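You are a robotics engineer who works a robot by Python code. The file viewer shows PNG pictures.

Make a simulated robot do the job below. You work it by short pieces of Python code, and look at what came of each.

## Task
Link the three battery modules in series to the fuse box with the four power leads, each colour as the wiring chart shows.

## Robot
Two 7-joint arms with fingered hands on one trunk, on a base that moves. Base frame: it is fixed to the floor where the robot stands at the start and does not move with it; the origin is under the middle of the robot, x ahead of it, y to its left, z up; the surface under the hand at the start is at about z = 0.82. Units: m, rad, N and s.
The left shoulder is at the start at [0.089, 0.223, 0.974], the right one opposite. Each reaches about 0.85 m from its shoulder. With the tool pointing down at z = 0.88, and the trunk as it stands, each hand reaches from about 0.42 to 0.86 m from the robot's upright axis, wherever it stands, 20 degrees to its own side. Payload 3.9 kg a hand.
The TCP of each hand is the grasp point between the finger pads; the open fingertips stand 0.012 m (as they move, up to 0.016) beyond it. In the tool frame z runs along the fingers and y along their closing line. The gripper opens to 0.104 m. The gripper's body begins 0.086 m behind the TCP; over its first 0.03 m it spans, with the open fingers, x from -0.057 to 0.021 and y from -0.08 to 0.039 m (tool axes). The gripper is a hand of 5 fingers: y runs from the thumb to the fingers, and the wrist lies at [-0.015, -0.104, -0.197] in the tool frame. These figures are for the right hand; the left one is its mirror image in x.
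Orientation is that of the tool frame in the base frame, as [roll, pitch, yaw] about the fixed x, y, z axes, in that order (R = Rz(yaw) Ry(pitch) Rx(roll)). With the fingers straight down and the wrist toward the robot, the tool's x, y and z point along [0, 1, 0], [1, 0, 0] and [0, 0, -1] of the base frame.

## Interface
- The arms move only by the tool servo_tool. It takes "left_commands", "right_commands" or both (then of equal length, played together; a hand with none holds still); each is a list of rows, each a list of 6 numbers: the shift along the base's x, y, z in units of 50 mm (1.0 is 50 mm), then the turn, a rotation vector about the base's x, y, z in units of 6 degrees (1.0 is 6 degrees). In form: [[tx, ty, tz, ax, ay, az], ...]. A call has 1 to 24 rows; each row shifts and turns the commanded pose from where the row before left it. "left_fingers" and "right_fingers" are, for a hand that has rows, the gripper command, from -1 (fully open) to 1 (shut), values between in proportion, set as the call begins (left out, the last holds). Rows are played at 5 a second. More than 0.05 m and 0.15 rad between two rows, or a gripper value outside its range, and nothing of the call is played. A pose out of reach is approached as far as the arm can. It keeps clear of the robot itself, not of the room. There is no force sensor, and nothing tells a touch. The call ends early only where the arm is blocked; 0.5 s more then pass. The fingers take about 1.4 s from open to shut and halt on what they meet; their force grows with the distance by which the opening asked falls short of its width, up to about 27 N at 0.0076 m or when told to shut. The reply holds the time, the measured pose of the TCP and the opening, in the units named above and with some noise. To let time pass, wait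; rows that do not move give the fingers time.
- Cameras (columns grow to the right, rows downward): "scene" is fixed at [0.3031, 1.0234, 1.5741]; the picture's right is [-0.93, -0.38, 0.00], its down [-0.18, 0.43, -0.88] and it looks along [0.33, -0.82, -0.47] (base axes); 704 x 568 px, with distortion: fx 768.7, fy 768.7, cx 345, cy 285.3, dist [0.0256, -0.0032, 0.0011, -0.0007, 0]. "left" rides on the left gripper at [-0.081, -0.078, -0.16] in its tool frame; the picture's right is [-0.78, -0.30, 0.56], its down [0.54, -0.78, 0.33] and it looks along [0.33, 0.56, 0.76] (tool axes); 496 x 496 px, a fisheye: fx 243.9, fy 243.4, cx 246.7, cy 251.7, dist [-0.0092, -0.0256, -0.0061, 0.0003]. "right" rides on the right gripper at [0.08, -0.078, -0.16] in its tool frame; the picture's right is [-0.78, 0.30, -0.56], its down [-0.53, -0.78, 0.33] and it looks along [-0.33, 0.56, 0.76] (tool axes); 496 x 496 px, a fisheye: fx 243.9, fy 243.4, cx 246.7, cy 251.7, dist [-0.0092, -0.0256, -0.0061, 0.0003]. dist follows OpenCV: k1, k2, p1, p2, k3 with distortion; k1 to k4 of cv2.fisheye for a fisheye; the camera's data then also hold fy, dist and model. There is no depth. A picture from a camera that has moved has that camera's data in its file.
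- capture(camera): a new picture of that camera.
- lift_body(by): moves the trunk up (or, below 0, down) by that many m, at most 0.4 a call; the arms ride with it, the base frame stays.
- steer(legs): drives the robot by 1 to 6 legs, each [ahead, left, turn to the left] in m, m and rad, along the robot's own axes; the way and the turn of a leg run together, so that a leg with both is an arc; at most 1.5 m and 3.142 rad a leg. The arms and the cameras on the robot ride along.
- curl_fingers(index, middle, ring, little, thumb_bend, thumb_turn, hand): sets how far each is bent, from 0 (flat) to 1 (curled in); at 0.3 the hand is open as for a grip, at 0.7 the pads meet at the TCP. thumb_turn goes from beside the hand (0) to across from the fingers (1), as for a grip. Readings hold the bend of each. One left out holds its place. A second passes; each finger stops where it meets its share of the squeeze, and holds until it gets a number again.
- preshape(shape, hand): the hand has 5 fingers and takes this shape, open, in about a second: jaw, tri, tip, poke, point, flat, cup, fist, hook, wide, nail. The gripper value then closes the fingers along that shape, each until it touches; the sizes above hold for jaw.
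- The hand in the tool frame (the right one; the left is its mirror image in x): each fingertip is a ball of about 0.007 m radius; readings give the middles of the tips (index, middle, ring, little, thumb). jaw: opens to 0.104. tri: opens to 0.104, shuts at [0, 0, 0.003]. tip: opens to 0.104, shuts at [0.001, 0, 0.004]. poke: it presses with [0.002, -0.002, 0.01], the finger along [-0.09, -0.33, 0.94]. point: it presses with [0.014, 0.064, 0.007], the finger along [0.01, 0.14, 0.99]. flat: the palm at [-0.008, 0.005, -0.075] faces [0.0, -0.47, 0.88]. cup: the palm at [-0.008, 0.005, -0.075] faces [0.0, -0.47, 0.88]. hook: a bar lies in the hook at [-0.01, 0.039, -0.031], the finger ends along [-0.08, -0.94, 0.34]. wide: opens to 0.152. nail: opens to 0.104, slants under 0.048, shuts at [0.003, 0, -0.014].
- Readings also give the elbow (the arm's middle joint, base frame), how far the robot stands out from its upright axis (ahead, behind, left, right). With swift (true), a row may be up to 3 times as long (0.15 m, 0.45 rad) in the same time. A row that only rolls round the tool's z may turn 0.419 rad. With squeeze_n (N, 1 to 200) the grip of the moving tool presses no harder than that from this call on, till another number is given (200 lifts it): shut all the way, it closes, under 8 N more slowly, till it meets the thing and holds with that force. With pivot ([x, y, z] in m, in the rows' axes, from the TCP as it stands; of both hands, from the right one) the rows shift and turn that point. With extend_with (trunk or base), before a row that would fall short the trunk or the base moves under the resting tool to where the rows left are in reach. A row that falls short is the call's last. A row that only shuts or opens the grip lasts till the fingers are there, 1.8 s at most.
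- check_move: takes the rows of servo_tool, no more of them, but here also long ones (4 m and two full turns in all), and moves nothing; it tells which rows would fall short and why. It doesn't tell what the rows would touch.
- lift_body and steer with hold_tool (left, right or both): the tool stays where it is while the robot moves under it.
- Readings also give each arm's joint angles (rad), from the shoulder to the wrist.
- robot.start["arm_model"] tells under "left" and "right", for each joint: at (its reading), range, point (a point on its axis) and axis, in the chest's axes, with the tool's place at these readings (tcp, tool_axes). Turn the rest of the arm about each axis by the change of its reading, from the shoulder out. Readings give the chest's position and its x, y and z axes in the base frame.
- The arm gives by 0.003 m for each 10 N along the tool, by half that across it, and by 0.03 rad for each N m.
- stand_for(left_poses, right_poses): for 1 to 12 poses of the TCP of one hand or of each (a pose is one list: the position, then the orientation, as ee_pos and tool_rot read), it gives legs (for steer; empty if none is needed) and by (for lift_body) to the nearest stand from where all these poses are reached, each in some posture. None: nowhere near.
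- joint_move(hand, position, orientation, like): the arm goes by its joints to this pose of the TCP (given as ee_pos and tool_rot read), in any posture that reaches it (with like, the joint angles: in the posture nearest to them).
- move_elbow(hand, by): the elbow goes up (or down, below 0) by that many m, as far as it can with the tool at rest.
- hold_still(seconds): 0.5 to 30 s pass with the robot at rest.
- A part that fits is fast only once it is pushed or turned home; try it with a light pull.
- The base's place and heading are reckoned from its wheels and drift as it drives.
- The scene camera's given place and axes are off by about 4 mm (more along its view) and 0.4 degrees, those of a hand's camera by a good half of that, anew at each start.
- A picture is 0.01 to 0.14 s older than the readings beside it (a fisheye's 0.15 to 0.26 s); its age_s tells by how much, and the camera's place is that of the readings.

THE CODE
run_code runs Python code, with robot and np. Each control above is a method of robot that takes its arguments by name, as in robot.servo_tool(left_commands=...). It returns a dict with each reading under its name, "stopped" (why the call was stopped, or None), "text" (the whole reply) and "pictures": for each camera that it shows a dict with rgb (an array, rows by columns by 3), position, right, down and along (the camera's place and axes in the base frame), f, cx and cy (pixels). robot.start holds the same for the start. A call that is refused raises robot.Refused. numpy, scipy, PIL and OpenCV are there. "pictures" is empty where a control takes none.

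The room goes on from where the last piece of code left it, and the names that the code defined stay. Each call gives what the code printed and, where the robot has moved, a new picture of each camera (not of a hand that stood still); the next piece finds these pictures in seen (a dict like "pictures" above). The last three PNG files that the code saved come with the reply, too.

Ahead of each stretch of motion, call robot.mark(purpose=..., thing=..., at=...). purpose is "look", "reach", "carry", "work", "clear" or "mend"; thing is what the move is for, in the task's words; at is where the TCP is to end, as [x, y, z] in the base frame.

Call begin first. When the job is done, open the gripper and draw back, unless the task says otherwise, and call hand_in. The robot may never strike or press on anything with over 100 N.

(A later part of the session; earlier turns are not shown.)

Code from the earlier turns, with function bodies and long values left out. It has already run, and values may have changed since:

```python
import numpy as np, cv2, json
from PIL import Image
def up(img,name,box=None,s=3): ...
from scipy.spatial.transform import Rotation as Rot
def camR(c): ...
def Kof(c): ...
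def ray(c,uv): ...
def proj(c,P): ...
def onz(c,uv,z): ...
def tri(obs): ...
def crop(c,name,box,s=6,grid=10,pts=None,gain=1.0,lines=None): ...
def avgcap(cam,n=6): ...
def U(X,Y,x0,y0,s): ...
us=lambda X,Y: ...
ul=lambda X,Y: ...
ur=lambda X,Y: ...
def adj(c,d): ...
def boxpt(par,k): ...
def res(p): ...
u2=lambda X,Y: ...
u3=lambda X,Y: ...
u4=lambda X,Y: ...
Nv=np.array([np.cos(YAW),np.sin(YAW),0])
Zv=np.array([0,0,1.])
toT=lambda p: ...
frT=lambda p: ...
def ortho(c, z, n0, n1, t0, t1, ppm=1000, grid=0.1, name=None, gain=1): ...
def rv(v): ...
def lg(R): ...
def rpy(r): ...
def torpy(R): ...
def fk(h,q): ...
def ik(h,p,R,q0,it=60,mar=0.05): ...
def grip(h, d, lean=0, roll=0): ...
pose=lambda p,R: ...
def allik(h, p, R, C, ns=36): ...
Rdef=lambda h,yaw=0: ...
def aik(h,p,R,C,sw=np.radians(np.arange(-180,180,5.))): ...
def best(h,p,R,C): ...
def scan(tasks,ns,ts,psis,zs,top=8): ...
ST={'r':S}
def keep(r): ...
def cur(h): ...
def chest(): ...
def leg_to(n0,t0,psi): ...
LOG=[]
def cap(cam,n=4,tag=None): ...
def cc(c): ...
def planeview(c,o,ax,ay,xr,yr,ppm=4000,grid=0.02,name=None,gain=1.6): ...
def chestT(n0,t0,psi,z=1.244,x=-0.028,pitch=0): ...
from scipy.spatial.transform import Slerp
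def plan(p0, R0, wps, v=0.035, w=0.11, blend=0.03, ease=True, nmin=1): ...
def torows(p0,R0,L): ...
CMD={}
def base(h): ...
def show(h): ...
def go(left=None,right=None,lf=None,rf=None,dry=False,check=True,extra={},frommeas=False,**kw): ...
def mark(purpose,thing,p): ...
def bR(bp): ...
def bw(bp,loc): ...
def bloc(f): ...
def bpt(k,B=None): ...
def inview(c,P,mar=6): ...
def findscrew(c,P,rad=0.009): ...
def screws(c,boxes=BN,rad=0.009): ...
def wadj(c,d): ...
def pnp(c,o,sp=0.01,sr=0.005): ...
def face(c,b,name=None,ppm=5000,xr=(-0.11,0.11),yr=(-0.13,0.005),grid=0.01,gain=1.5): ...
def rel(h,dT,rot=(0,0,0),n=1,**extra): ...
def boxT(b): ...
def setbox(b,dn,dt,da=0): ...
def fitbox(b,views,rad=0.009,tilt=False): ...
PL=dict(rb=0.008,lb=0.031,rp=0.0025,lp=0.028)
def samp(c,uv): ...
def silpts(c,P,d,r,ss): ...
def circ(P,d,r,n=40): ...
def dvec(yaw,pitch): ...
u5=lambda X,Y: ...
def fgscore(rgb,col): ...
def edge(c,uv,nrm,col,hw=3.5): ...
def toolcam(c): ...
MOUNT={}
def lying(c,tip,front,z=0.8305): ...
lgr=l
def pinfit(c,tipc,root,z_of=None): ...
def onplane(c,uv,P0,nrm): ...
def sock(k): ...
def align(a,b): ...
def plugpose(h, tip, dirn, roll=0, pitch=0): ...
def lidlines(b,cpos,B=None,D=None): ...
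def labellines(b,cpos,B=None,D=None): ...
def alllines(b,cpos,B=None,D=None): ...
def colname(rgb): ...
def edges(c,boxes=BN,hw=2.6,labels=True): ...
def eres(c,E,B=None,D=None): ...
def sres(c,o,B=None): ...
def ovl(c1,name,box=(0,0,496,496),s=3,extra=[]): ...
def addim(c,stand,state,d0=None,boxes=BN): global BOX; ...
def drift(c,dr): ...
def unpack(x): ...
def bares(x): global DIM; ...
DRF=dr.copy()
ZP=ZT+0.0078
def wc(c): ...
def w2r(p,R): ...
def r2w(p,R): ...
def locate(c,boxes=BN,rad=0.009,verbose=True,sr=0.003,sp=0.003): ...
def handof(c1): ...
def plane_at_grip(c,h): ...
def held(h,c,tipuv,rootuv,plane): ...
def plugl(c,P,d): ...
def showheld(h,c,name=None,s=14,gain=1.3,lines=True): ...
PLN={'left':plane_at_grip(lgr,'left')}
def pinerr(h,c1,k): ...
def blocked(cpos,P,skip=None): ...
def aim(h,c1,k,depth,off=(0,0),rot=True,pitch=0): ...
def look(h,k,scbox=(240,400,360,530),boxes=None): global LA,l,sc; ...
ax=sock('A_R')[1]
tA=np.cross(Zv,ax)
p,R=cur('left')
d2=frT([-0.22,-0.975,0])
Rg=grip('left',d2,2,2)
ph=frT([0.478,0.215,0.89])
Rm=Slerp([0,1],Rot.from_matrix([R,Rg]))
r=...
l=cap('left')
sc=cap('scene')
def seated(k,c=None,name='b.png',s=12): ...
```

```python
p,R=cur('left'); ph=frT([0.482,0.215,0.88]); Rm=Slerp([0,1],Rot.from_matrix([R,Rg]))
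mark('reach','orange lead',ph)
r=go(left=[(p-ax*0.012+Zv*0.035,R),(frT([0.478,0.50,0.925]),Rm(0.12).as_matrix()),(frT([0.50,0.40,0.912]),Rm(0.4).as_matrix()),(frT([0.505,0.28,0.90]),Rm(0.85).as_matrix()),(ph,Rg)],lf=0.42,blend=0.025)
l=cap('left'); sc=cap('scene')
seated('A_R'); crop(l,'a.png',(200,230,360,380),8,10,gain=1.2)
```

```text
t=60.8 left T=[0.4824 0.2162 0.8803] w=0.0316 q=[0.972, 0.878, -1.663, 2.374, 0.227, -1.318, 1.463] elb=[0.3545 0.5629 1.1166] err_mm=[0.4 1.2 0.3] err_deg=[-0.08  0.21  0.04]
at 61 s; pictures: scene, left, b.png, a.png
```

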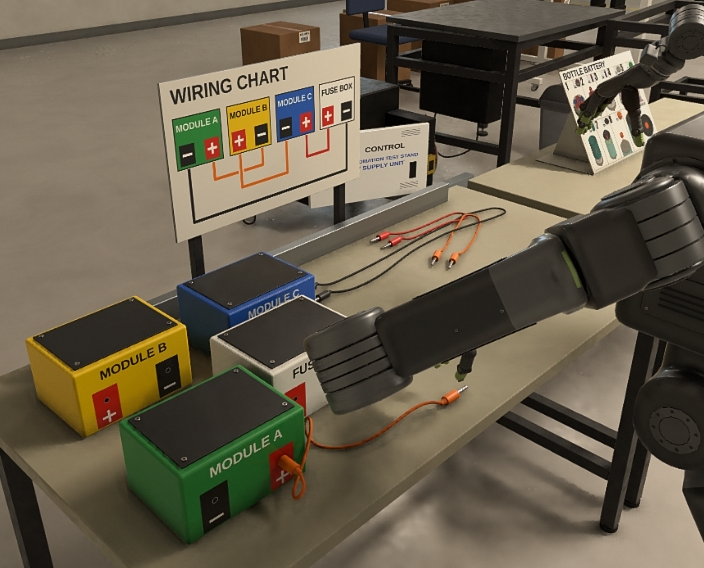

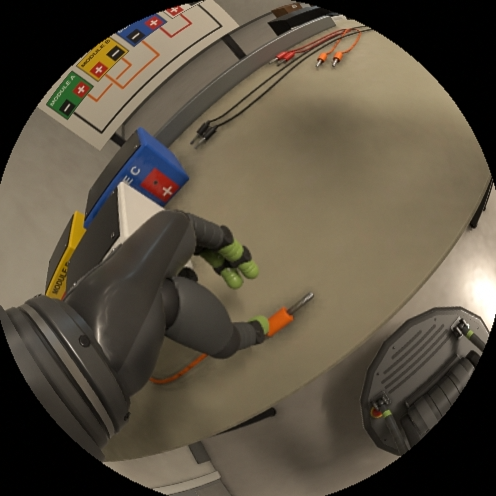

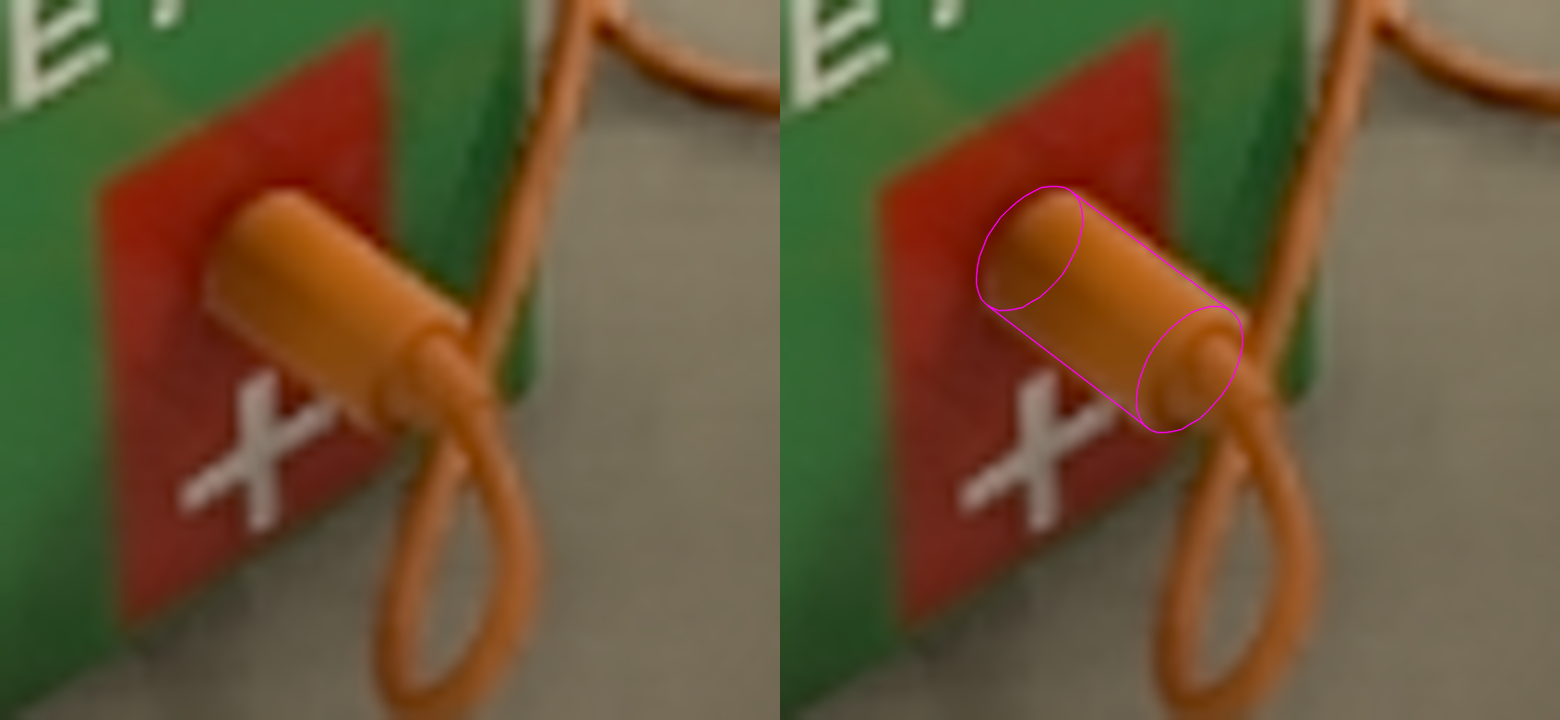

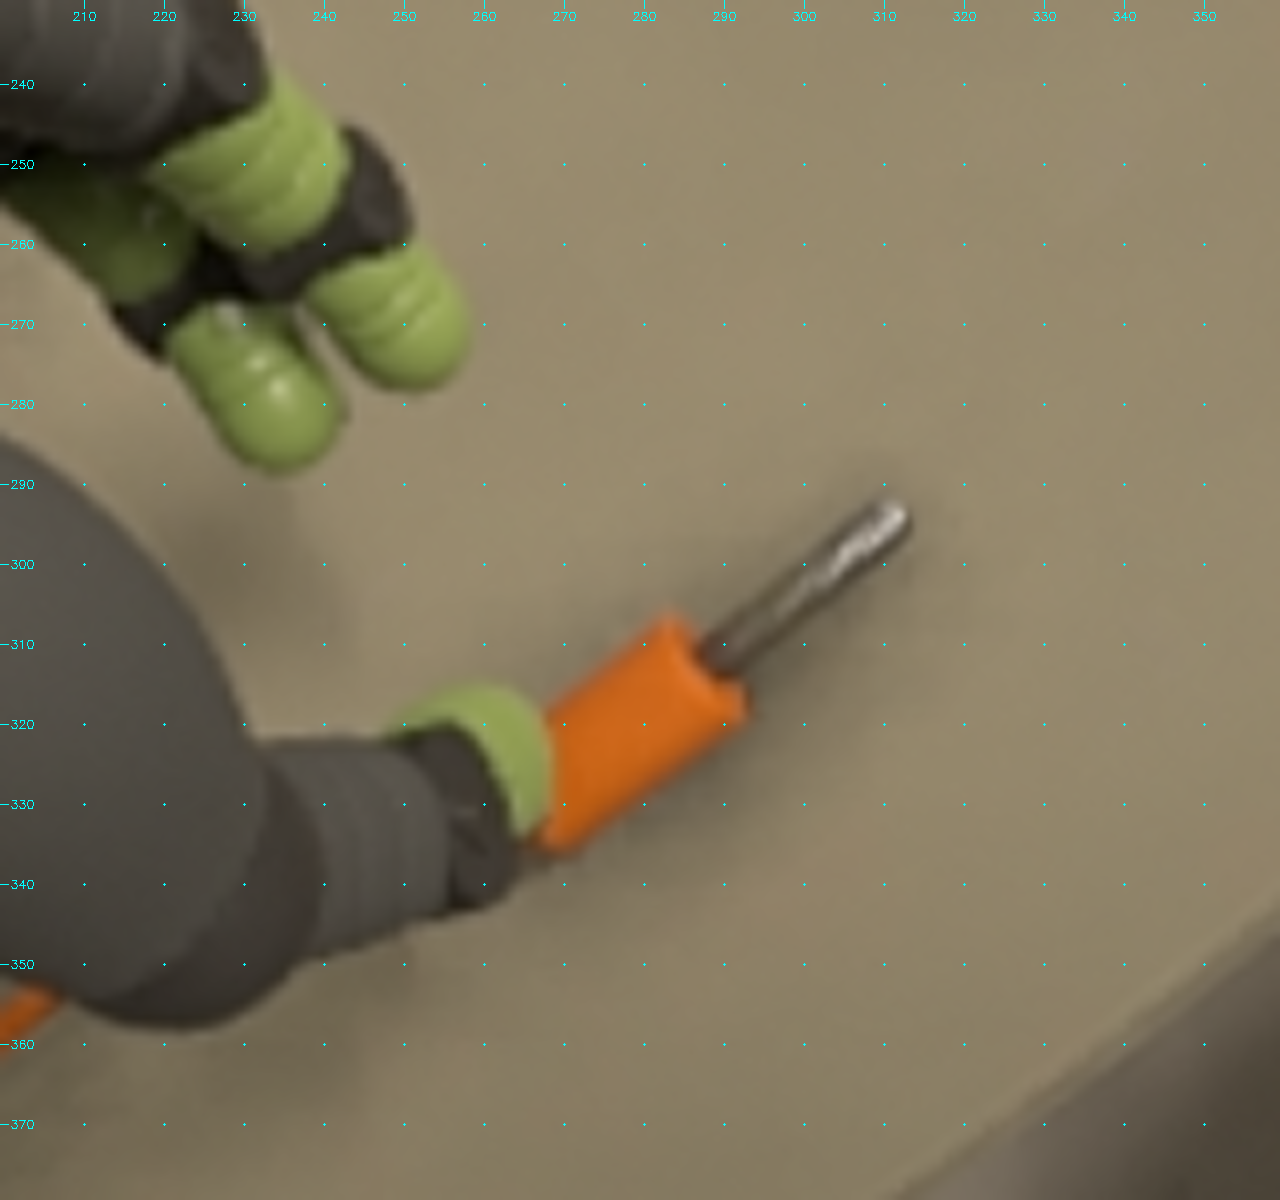

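```python
def lying(c,tip,front,z=None):
    z=z or ZP; T,F=onz(c,tip,z),onz(c,front,z); d=(T-F)/np.linalg.norm(T-F); print('lying: front',toT(F),'dir',toT(d),'len',np.linalg.norm(T-F).round(4)); return (F+T-d*PL['lp'])/2,d
def steady(c):
    # camera pose averaged from this picture's own reading and the last move's reading
    h=c['cam']; p,R=np.array(c['st'][h+'_ee_pos']),rpy(c['st'][h+'_tool_rot']); k=dict(c)
    k['position']=(c['position']+p+R@MOUNT[h][0])/2; Q=Rot.from_matrix([camR(c),R@MOUNT[h][1]]).mean().as_matrix(); k['right'],k['down'],k['along']=Q.T; return cc(k)
def down(h,F1,d,thing,z=0.8308,xf=0.015,yoff=0):
    Rg=grip(h,d,2,2 if h=='left' else -2); pg=F1-d*xf+Rg[:,1]*yoff; pg[2]=z
    mark('reach',thing,pg); return go(**{h:[(pg+Zv*0.022,Rg),(pg,Rg)]},v=0.014,blend=0.008,frommeas=True)
def close(h,thing,n=10):
    global lgr
    r=keep(robot.servo_tool(**{h+'_commands':[[0]*6]*5,h+'_fingers':1.0},squeeze_n=n)); show(h); print(r[h+'_fingertips']); lgr=cap(h); PLN[h]=plane_at_grip(lgr,h); return r
def hbox(h): return (215,250,315,330) if h=='left' else (178,250,278,330)
F1,d=lying(steady(l),(312.2,292.8),(288.2,312.6))
r=down('left',F1,d,'orange lead')
lpre=cap('left'); crop(lpre,'a.png',hbox('left'),11,10,gain=1.2,lines=plugl(toolcam(lpre),np.array([-0.015,0,0.0037]),np.array([-1,0,0.035])))
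```

```text
lying: front [0.4713 0.2076 0.8294] dir [-0.0175 -0.9998  0.    ] len 0.0294
t=62.4 left T=[0.4721 0.2207 0.8315] w=0.0317 q=[0.836, 0.801, -1.691, 2.285, 0.061, -1.433, 1.66] elb=[0.3488 0.5481 1.0792] err_mm=[ 0.6 -1.7  0.7] err_deg=[-0.12  0.14 -0.1 ]
at 62 s; pictures: scene, left, a.png
```

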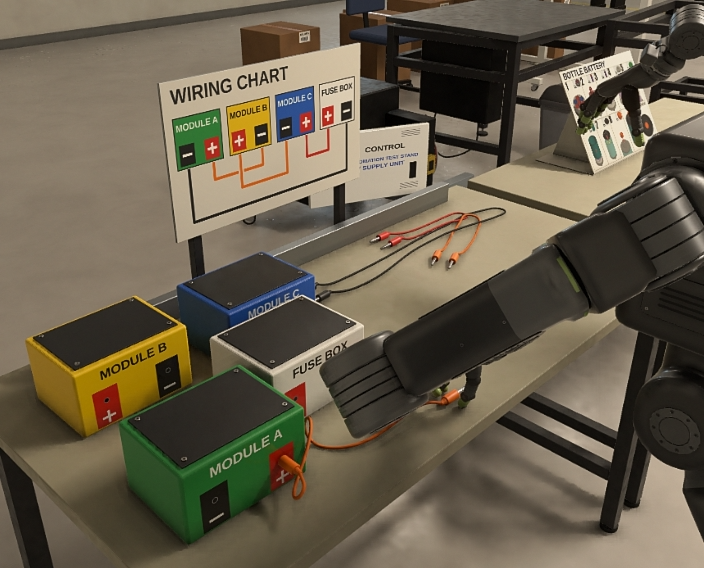

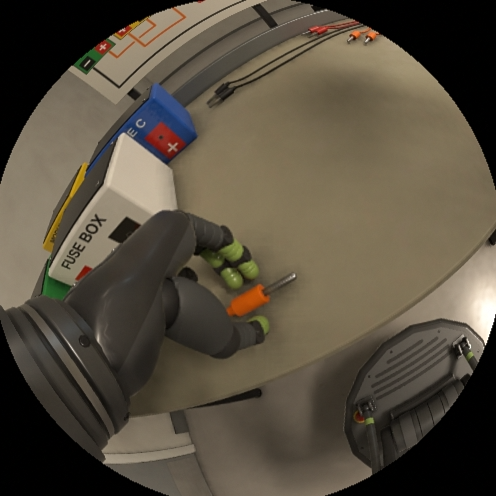

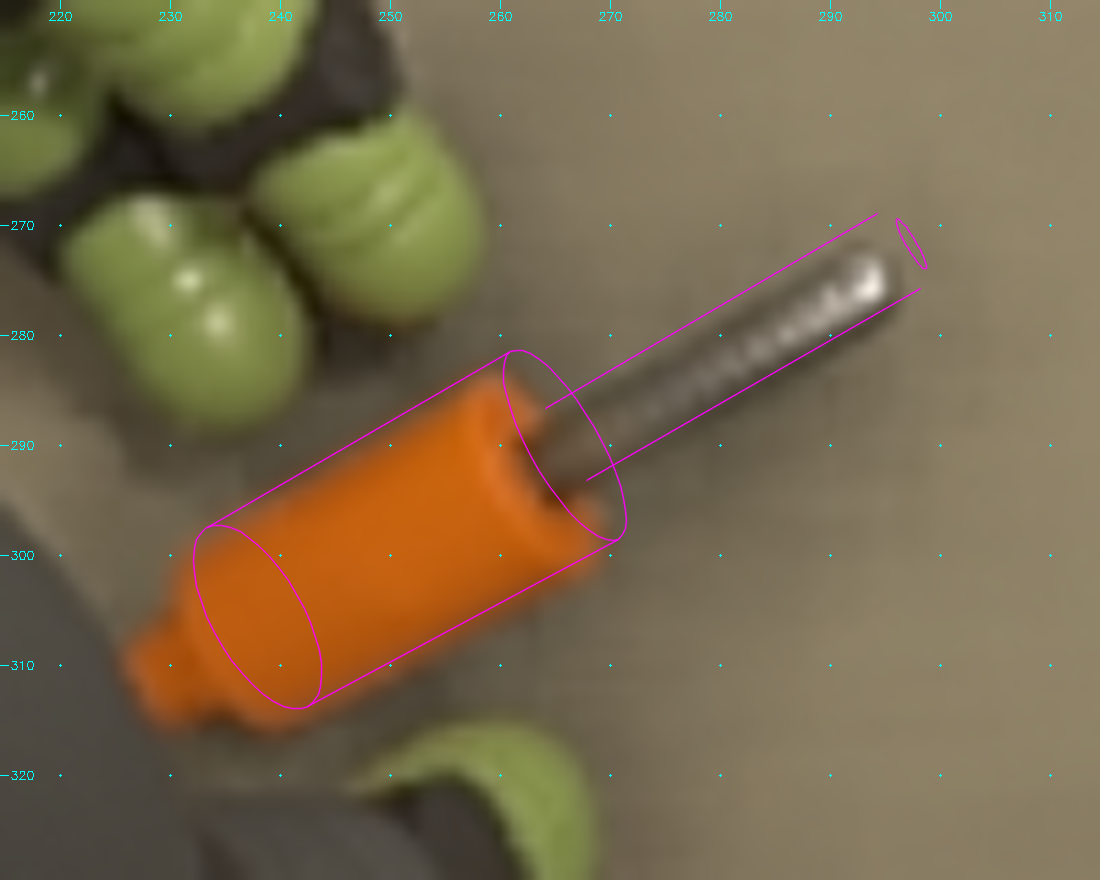

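```python
def steps(h,L,**extra):
    rows=[[float(a) for a in np.r_[np.array(v)/0.05,0,0,0]] for v in L]
    r=keep(robot.servo_tool(**{h+'_commands':rows},**extra)); CMD[h]=(CMD[h][0]+np.sum(L,0),CMD[h][1]); show(h); return r
steps('left',[-d*0.002+Zv*0.002,-d*0.002-Zv*0.0023])
close('left','orange lead')
mark('carry','orange lead',cur('left')[0]+Zv*0.04)
r=rel('left',(0.004,0.004,0.04),n=5); l=cap('left')
Image.fromarray(np.vstack([showheld('left',lgr,lines=False),showheld('left',l,lines=False)])).save('a.png')
sc=cap('scene'); crop(sc,'b.png',(420,345,500,410),12,10,gain=1.2)
```

```text
t=63.1 left T=[0.4723 0.2241 0.8328] w=0.0316 q=[0.833, 0.817, -1.691, 2.29, 0.059, -1.422, 1.658] elb=[0.349  0.5488 1.0813] err_mm=[ 0.7 -2.3  2.3] err_deg=[-0.12  0.19  0.01]
t=65.3 left T=[0.4703 0.2245 0.8329] w=0.0069 q=[0.834, 0.82, -1.691, 2.292, 0.065, -1.422, 1.656] elb=[0.3461 0.5507 1.0783] err_mm=[-1.3 -1.9  2.4] err_deg=[-0.12  0.31 -0.05]
[[-0.0092, 0.0077, 0.0038], [0.0075, 0.009, 0.0048], [0.0247, -0.0069, -0.0627], [0.0362, -0.0075, -0.0678], [-0.0005, -0.0163, 0.0033]]
t=66.8 left T=[0.4756 0.2304 0.8706] w=0.0075 q=[0.899, 0.853, -1.649, 2.382, 0.155, -1.482, 1.625] elb=[0.3522 0.5534 1.0959] err_mm=[-0.1 -0.   0.1] err_deg=[-0.    0.19 -0.04]
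at 67 s; pictures: scene, left, a.png, b.png
```

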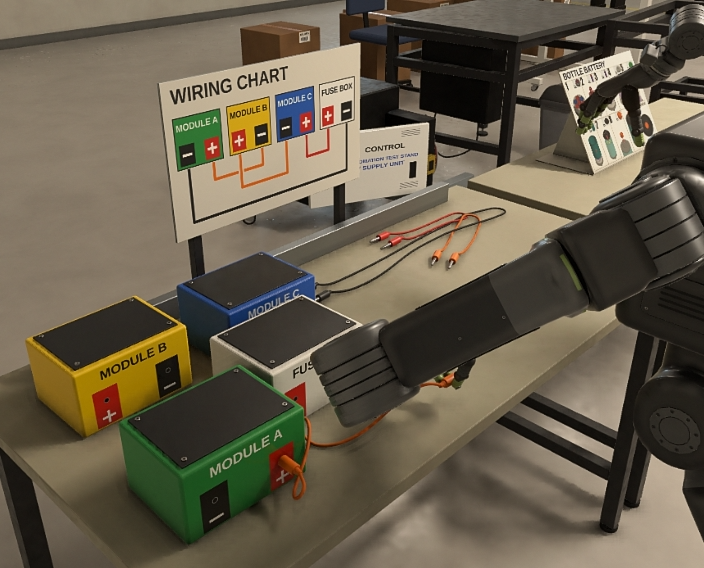

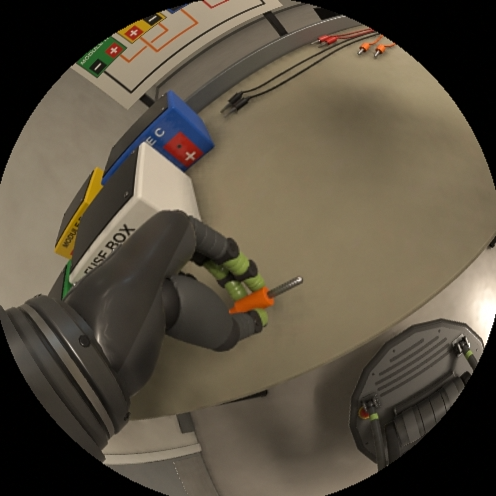

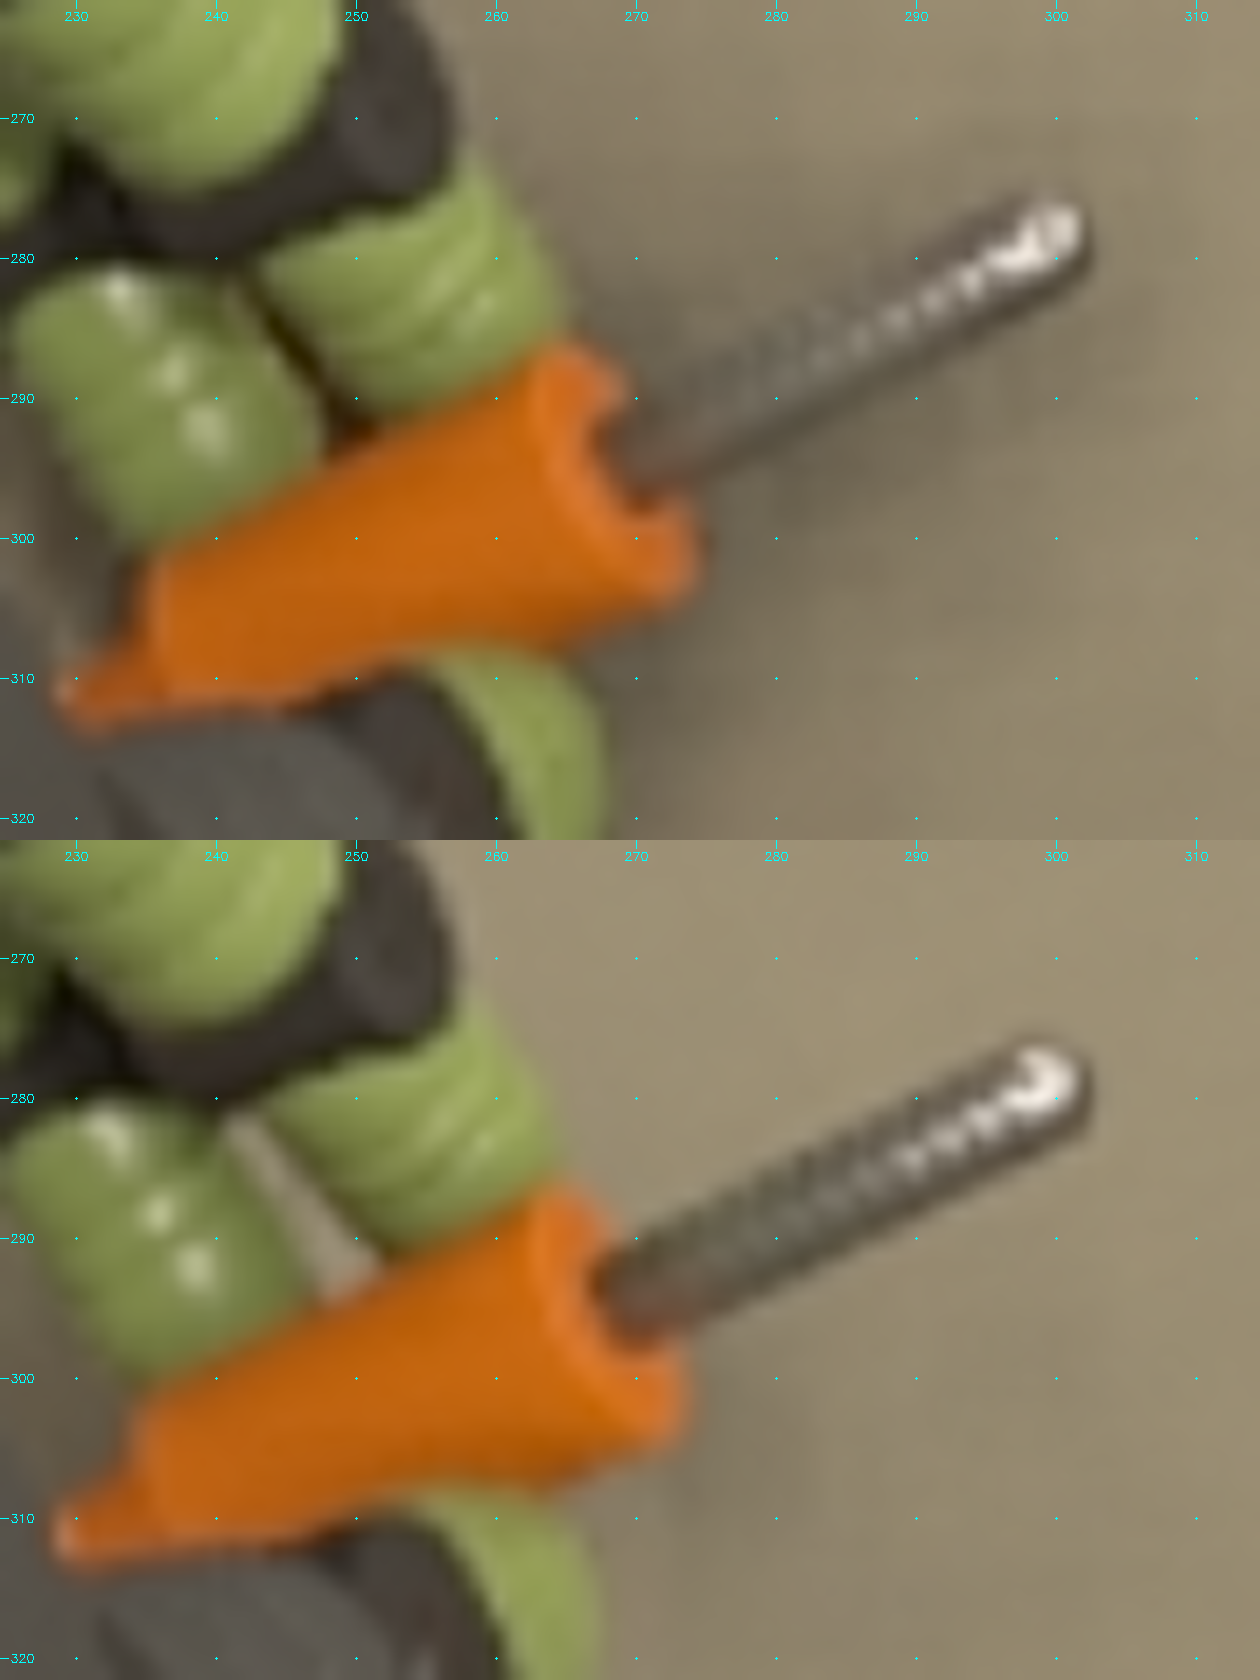

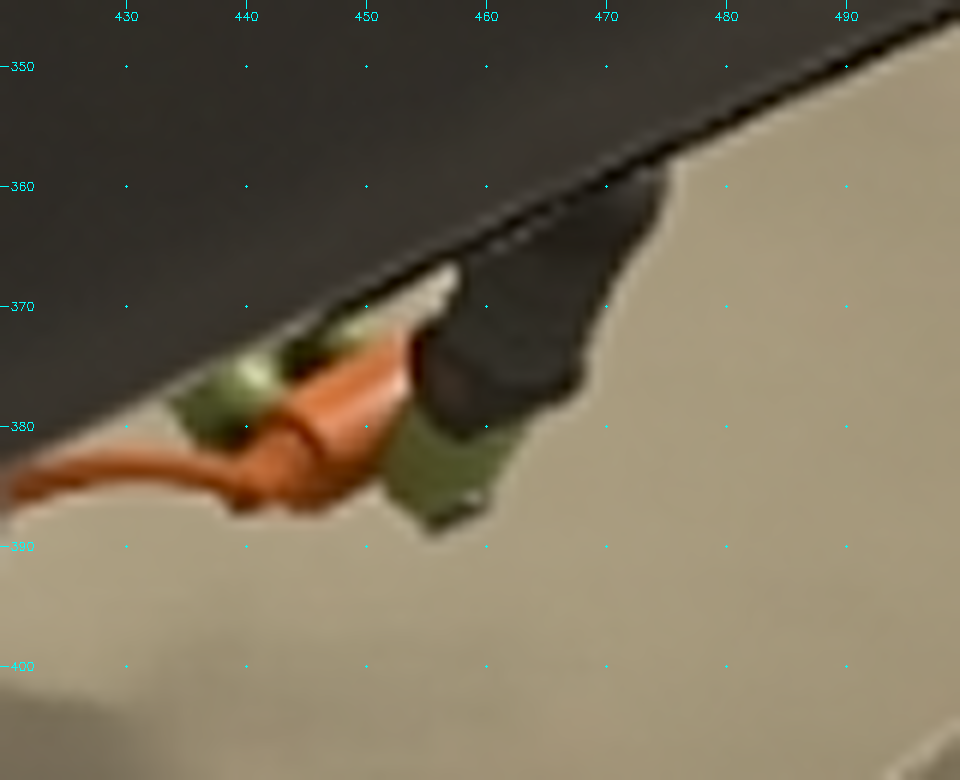

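```python
held('left',l,(301.5,278.2),(269.2,294.2),PLN['left']); showheld('left',l,'a.png')
c=cc(sc)
planeview(c,frT([0,0.19,0]),-Nv,-Zv,(-0.45,0.05),(-1.35,-0.3),1000,0.05,'b.png',1.8)
print(ST['r']['stands out'],ST['r']['chest position'],toT(np.r_[ST['r']['robot x, y, heading'][:2],0]))
```

```text
held: front [-0.0157 -0.0044  0.0041] end [-0.0446 -0.0063  0.0051] len 0.0286
[0.439, 0.329, 0.521, 0.619] [0.1595, 0.0411, 1.2429] [0.1617 0.1005 0.    ]
at 67 s; pictures: a.png, b.png
```

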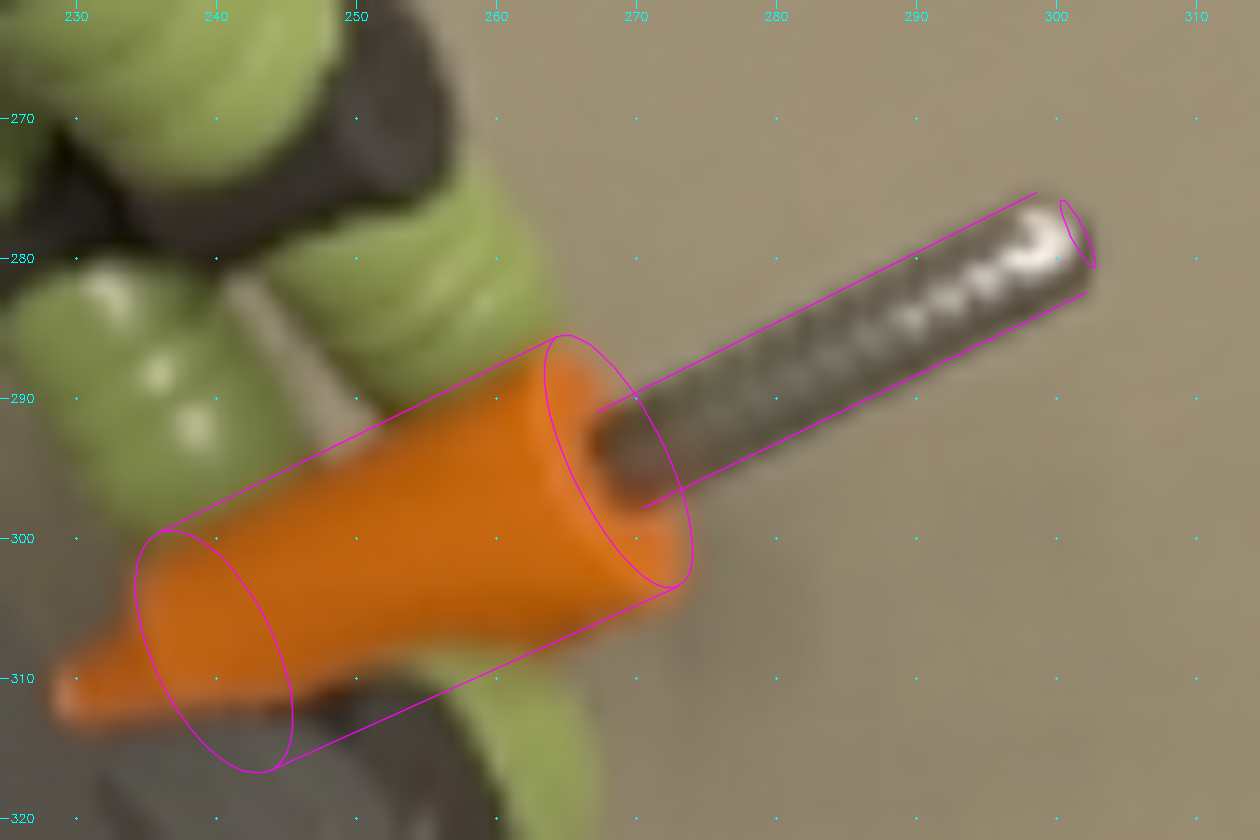

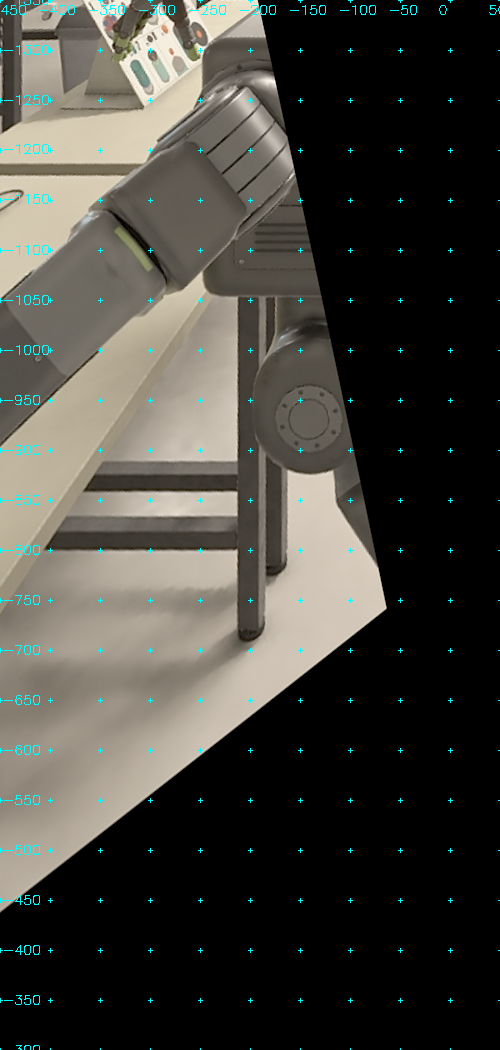

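```python
s,ax=sock('B_R'); print(toT(s))
pw,Rw=plugpose('left',s-ax*0.012,ax,roll=-18); pB,RB=w2r(pw,Rw); print(toT(pB))
p,R=base('left'); Rm=Slerp([0,1],Rot.from_matrix([R,RB]))
wp=[(frT([0.53,0.33,0.94]),Rm(0.25).as_matrix()),(frT([0.535,0.44,1.0]),Rm(0.65).as_matrix()),(frT([0.55,0.49,1.02]),Rm(0.9).as_matrix())]
mark('carry','orange lead',frT([0.65,0.59,1.02]))
r=go(left=wp,v=0.03,blend=0.05)
l=cap('left'); sc=cap('scene'); showheld('left',l,'a.png')
```

```text
[0.8135 0.5268 0.8716]
[0.7525 0.5337 0.8739]
t=70.9 left T=[0.55   0.4893 1.0195] w=0.0071 q=[1.185, 1.269, -1.131, 2.009, 1.173, -1.848, 2.147] elb=[0.282  0.6256 1.2067] err_mm=[-0.  -0.7 -0.5] err_deg=[-0.04  0.15  0.13]
at 71 s; pictures: scene, left, a.png
```

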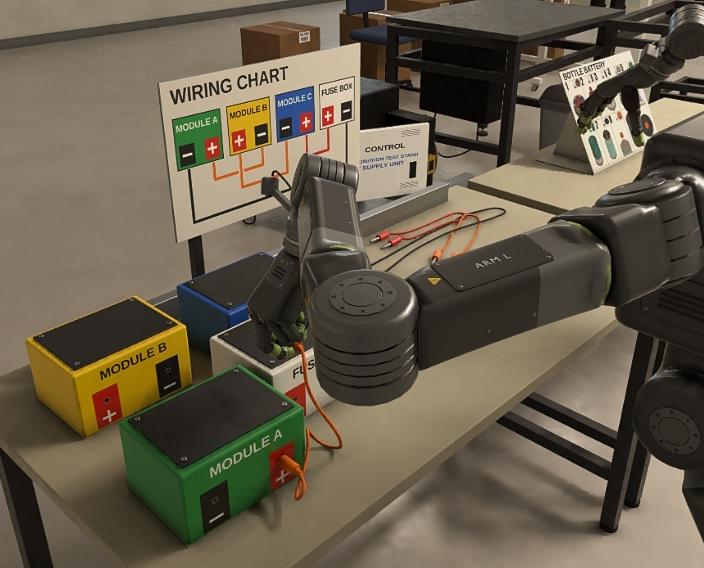

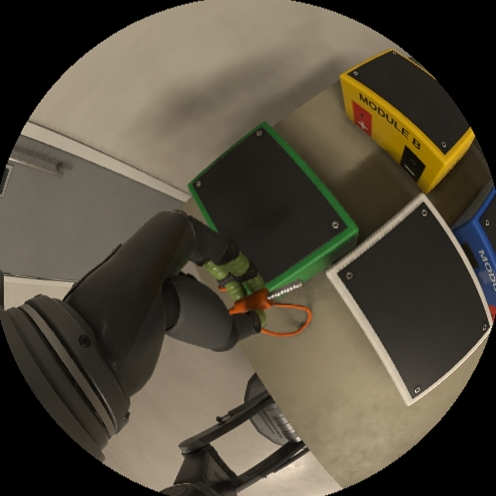

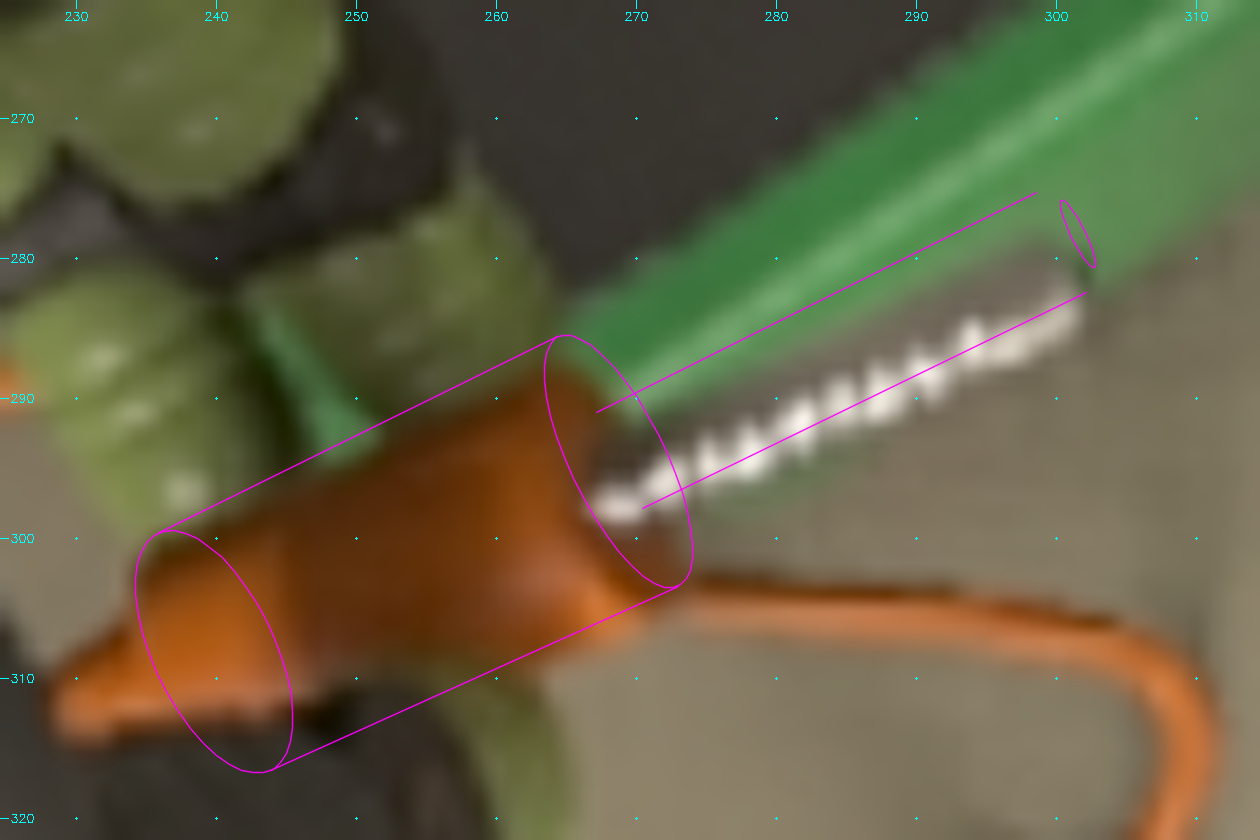

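```python
lmid=l
mark('carry','orange lead',pB+Zv*0.1)
r=keep(robot.steer(legs=[leg_to(0.26,0.19,0)])); CMD.clear(); show('left')
r=go(left=[(frT([0.70,0.555,1.01]),RB),(pB+Zv*0.10-Nv*0.006,RB)],v=0.025,blend=0.03)
l=cap('left'); sc=cap('scene'); LA=locate(l,'ABCF',sp=0.008,sr=0.008)
Image.fromarray(np.vstack([showheld('left',LOG[-6],lines=True),showheld('left',l)])).save('a.png'); print([(i,c['cam'],c['st']['t']) for i,c in enumerate(LOG)][-8:])
print(ST['r']['left_fingertips'])
```

```text
t=72.9 left T=[0.6461 0.5782 1.0198] w=0.0052 q=[1.185, 1.269, -1.131, 2.009, 1.173, -1.848, 2.147] elb=[0.3787 0.7188 1.2065]
t=75.6 left T=[0.7459 0.5332 0.9749] w=0.0068 q=[1.194, 0.897, -1.169, 1.58, 1.063, -1.866, 2.227] elb=[0.4767 0.6555 1.1694] err_mm=[-0.6 -0.5  1. ] err_deg=[ 0.13 -0.1   0.01]
left 9 screws 115 edge pts; shift [ 5.9  1.6 -0.8] turn [ 0.02  0.06 -0.03] res 0.62 0.16
[(44, 'left', 62.4), (45, 'left', 65.3), (46, 'left', 66.8), (47, 'scene', 66.8), (48, 'left', 70.9), (49, 'scene', 70.9), (50, 'left', 75.6), (51, 'scene', 75.6)]
[[-0.0073, 0.0086, 0.0041], [0.0092, 0.0085, 0.0034], [0.0256, -0.0037, -0.0658], [0.0362, -0.0043, -0.0714], [-0.0007, -0.0173, 0.0028]]
at 76 s; pictures: scene, right, left, a.png
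```

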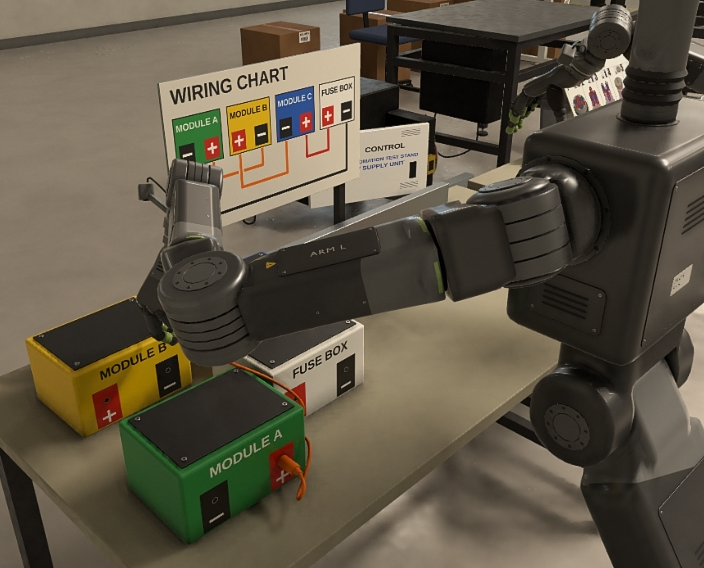

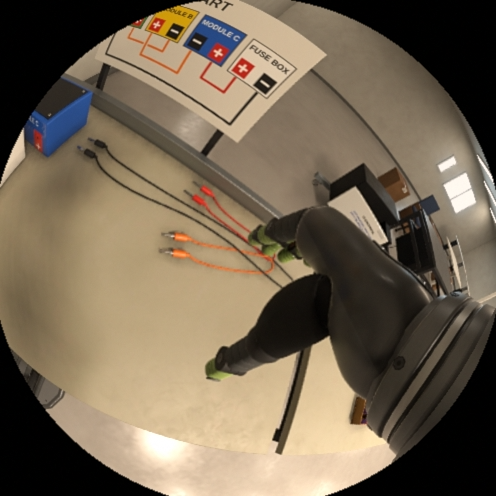

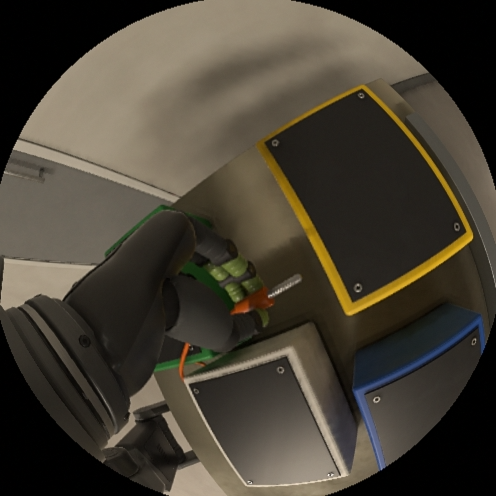

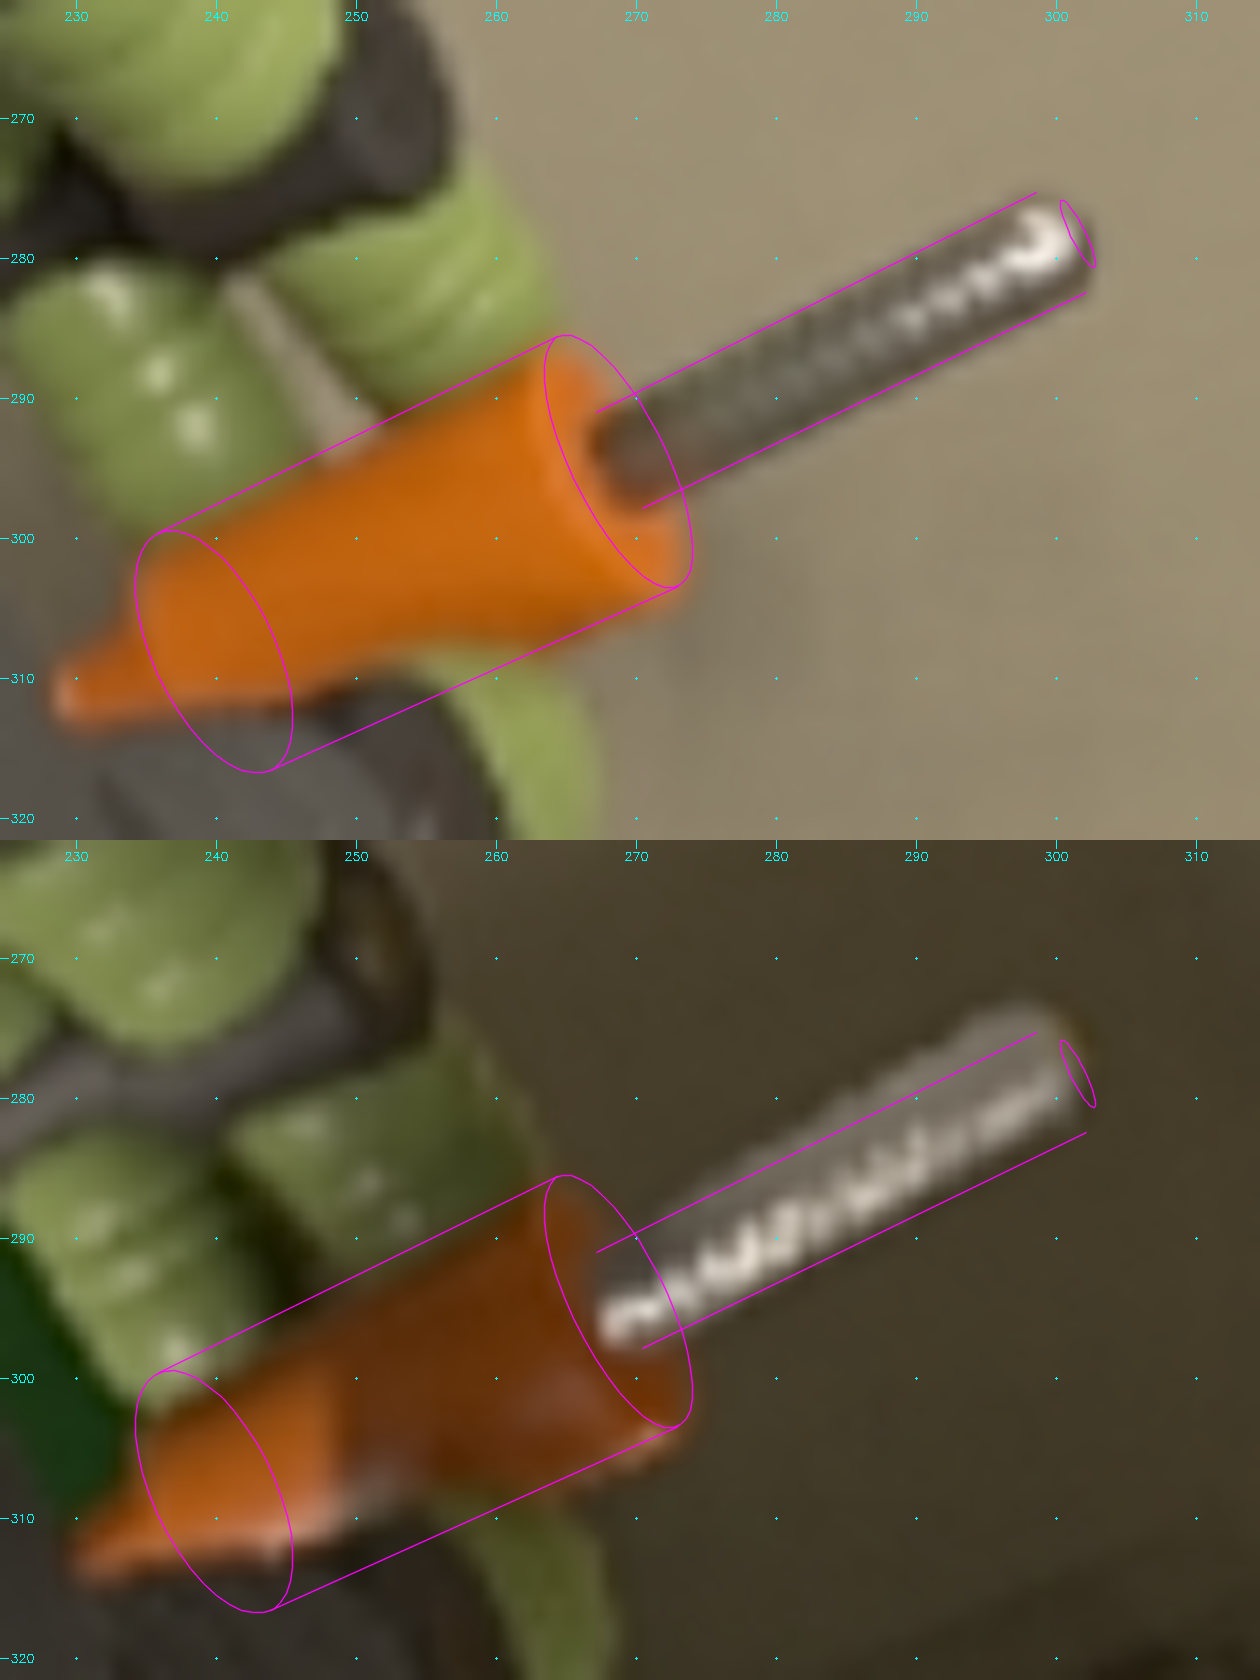

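```python
DRF=DRF+np.r_[LA['d'][:2],0]
crop(sc,'a.png',(190,320,370,520),7,10,gain=1.4); crop(l,'b.png',(130,300,300,440),8,10,gain=1.4)
```

```text
at 76 s; pictures: a.png, b.png
```

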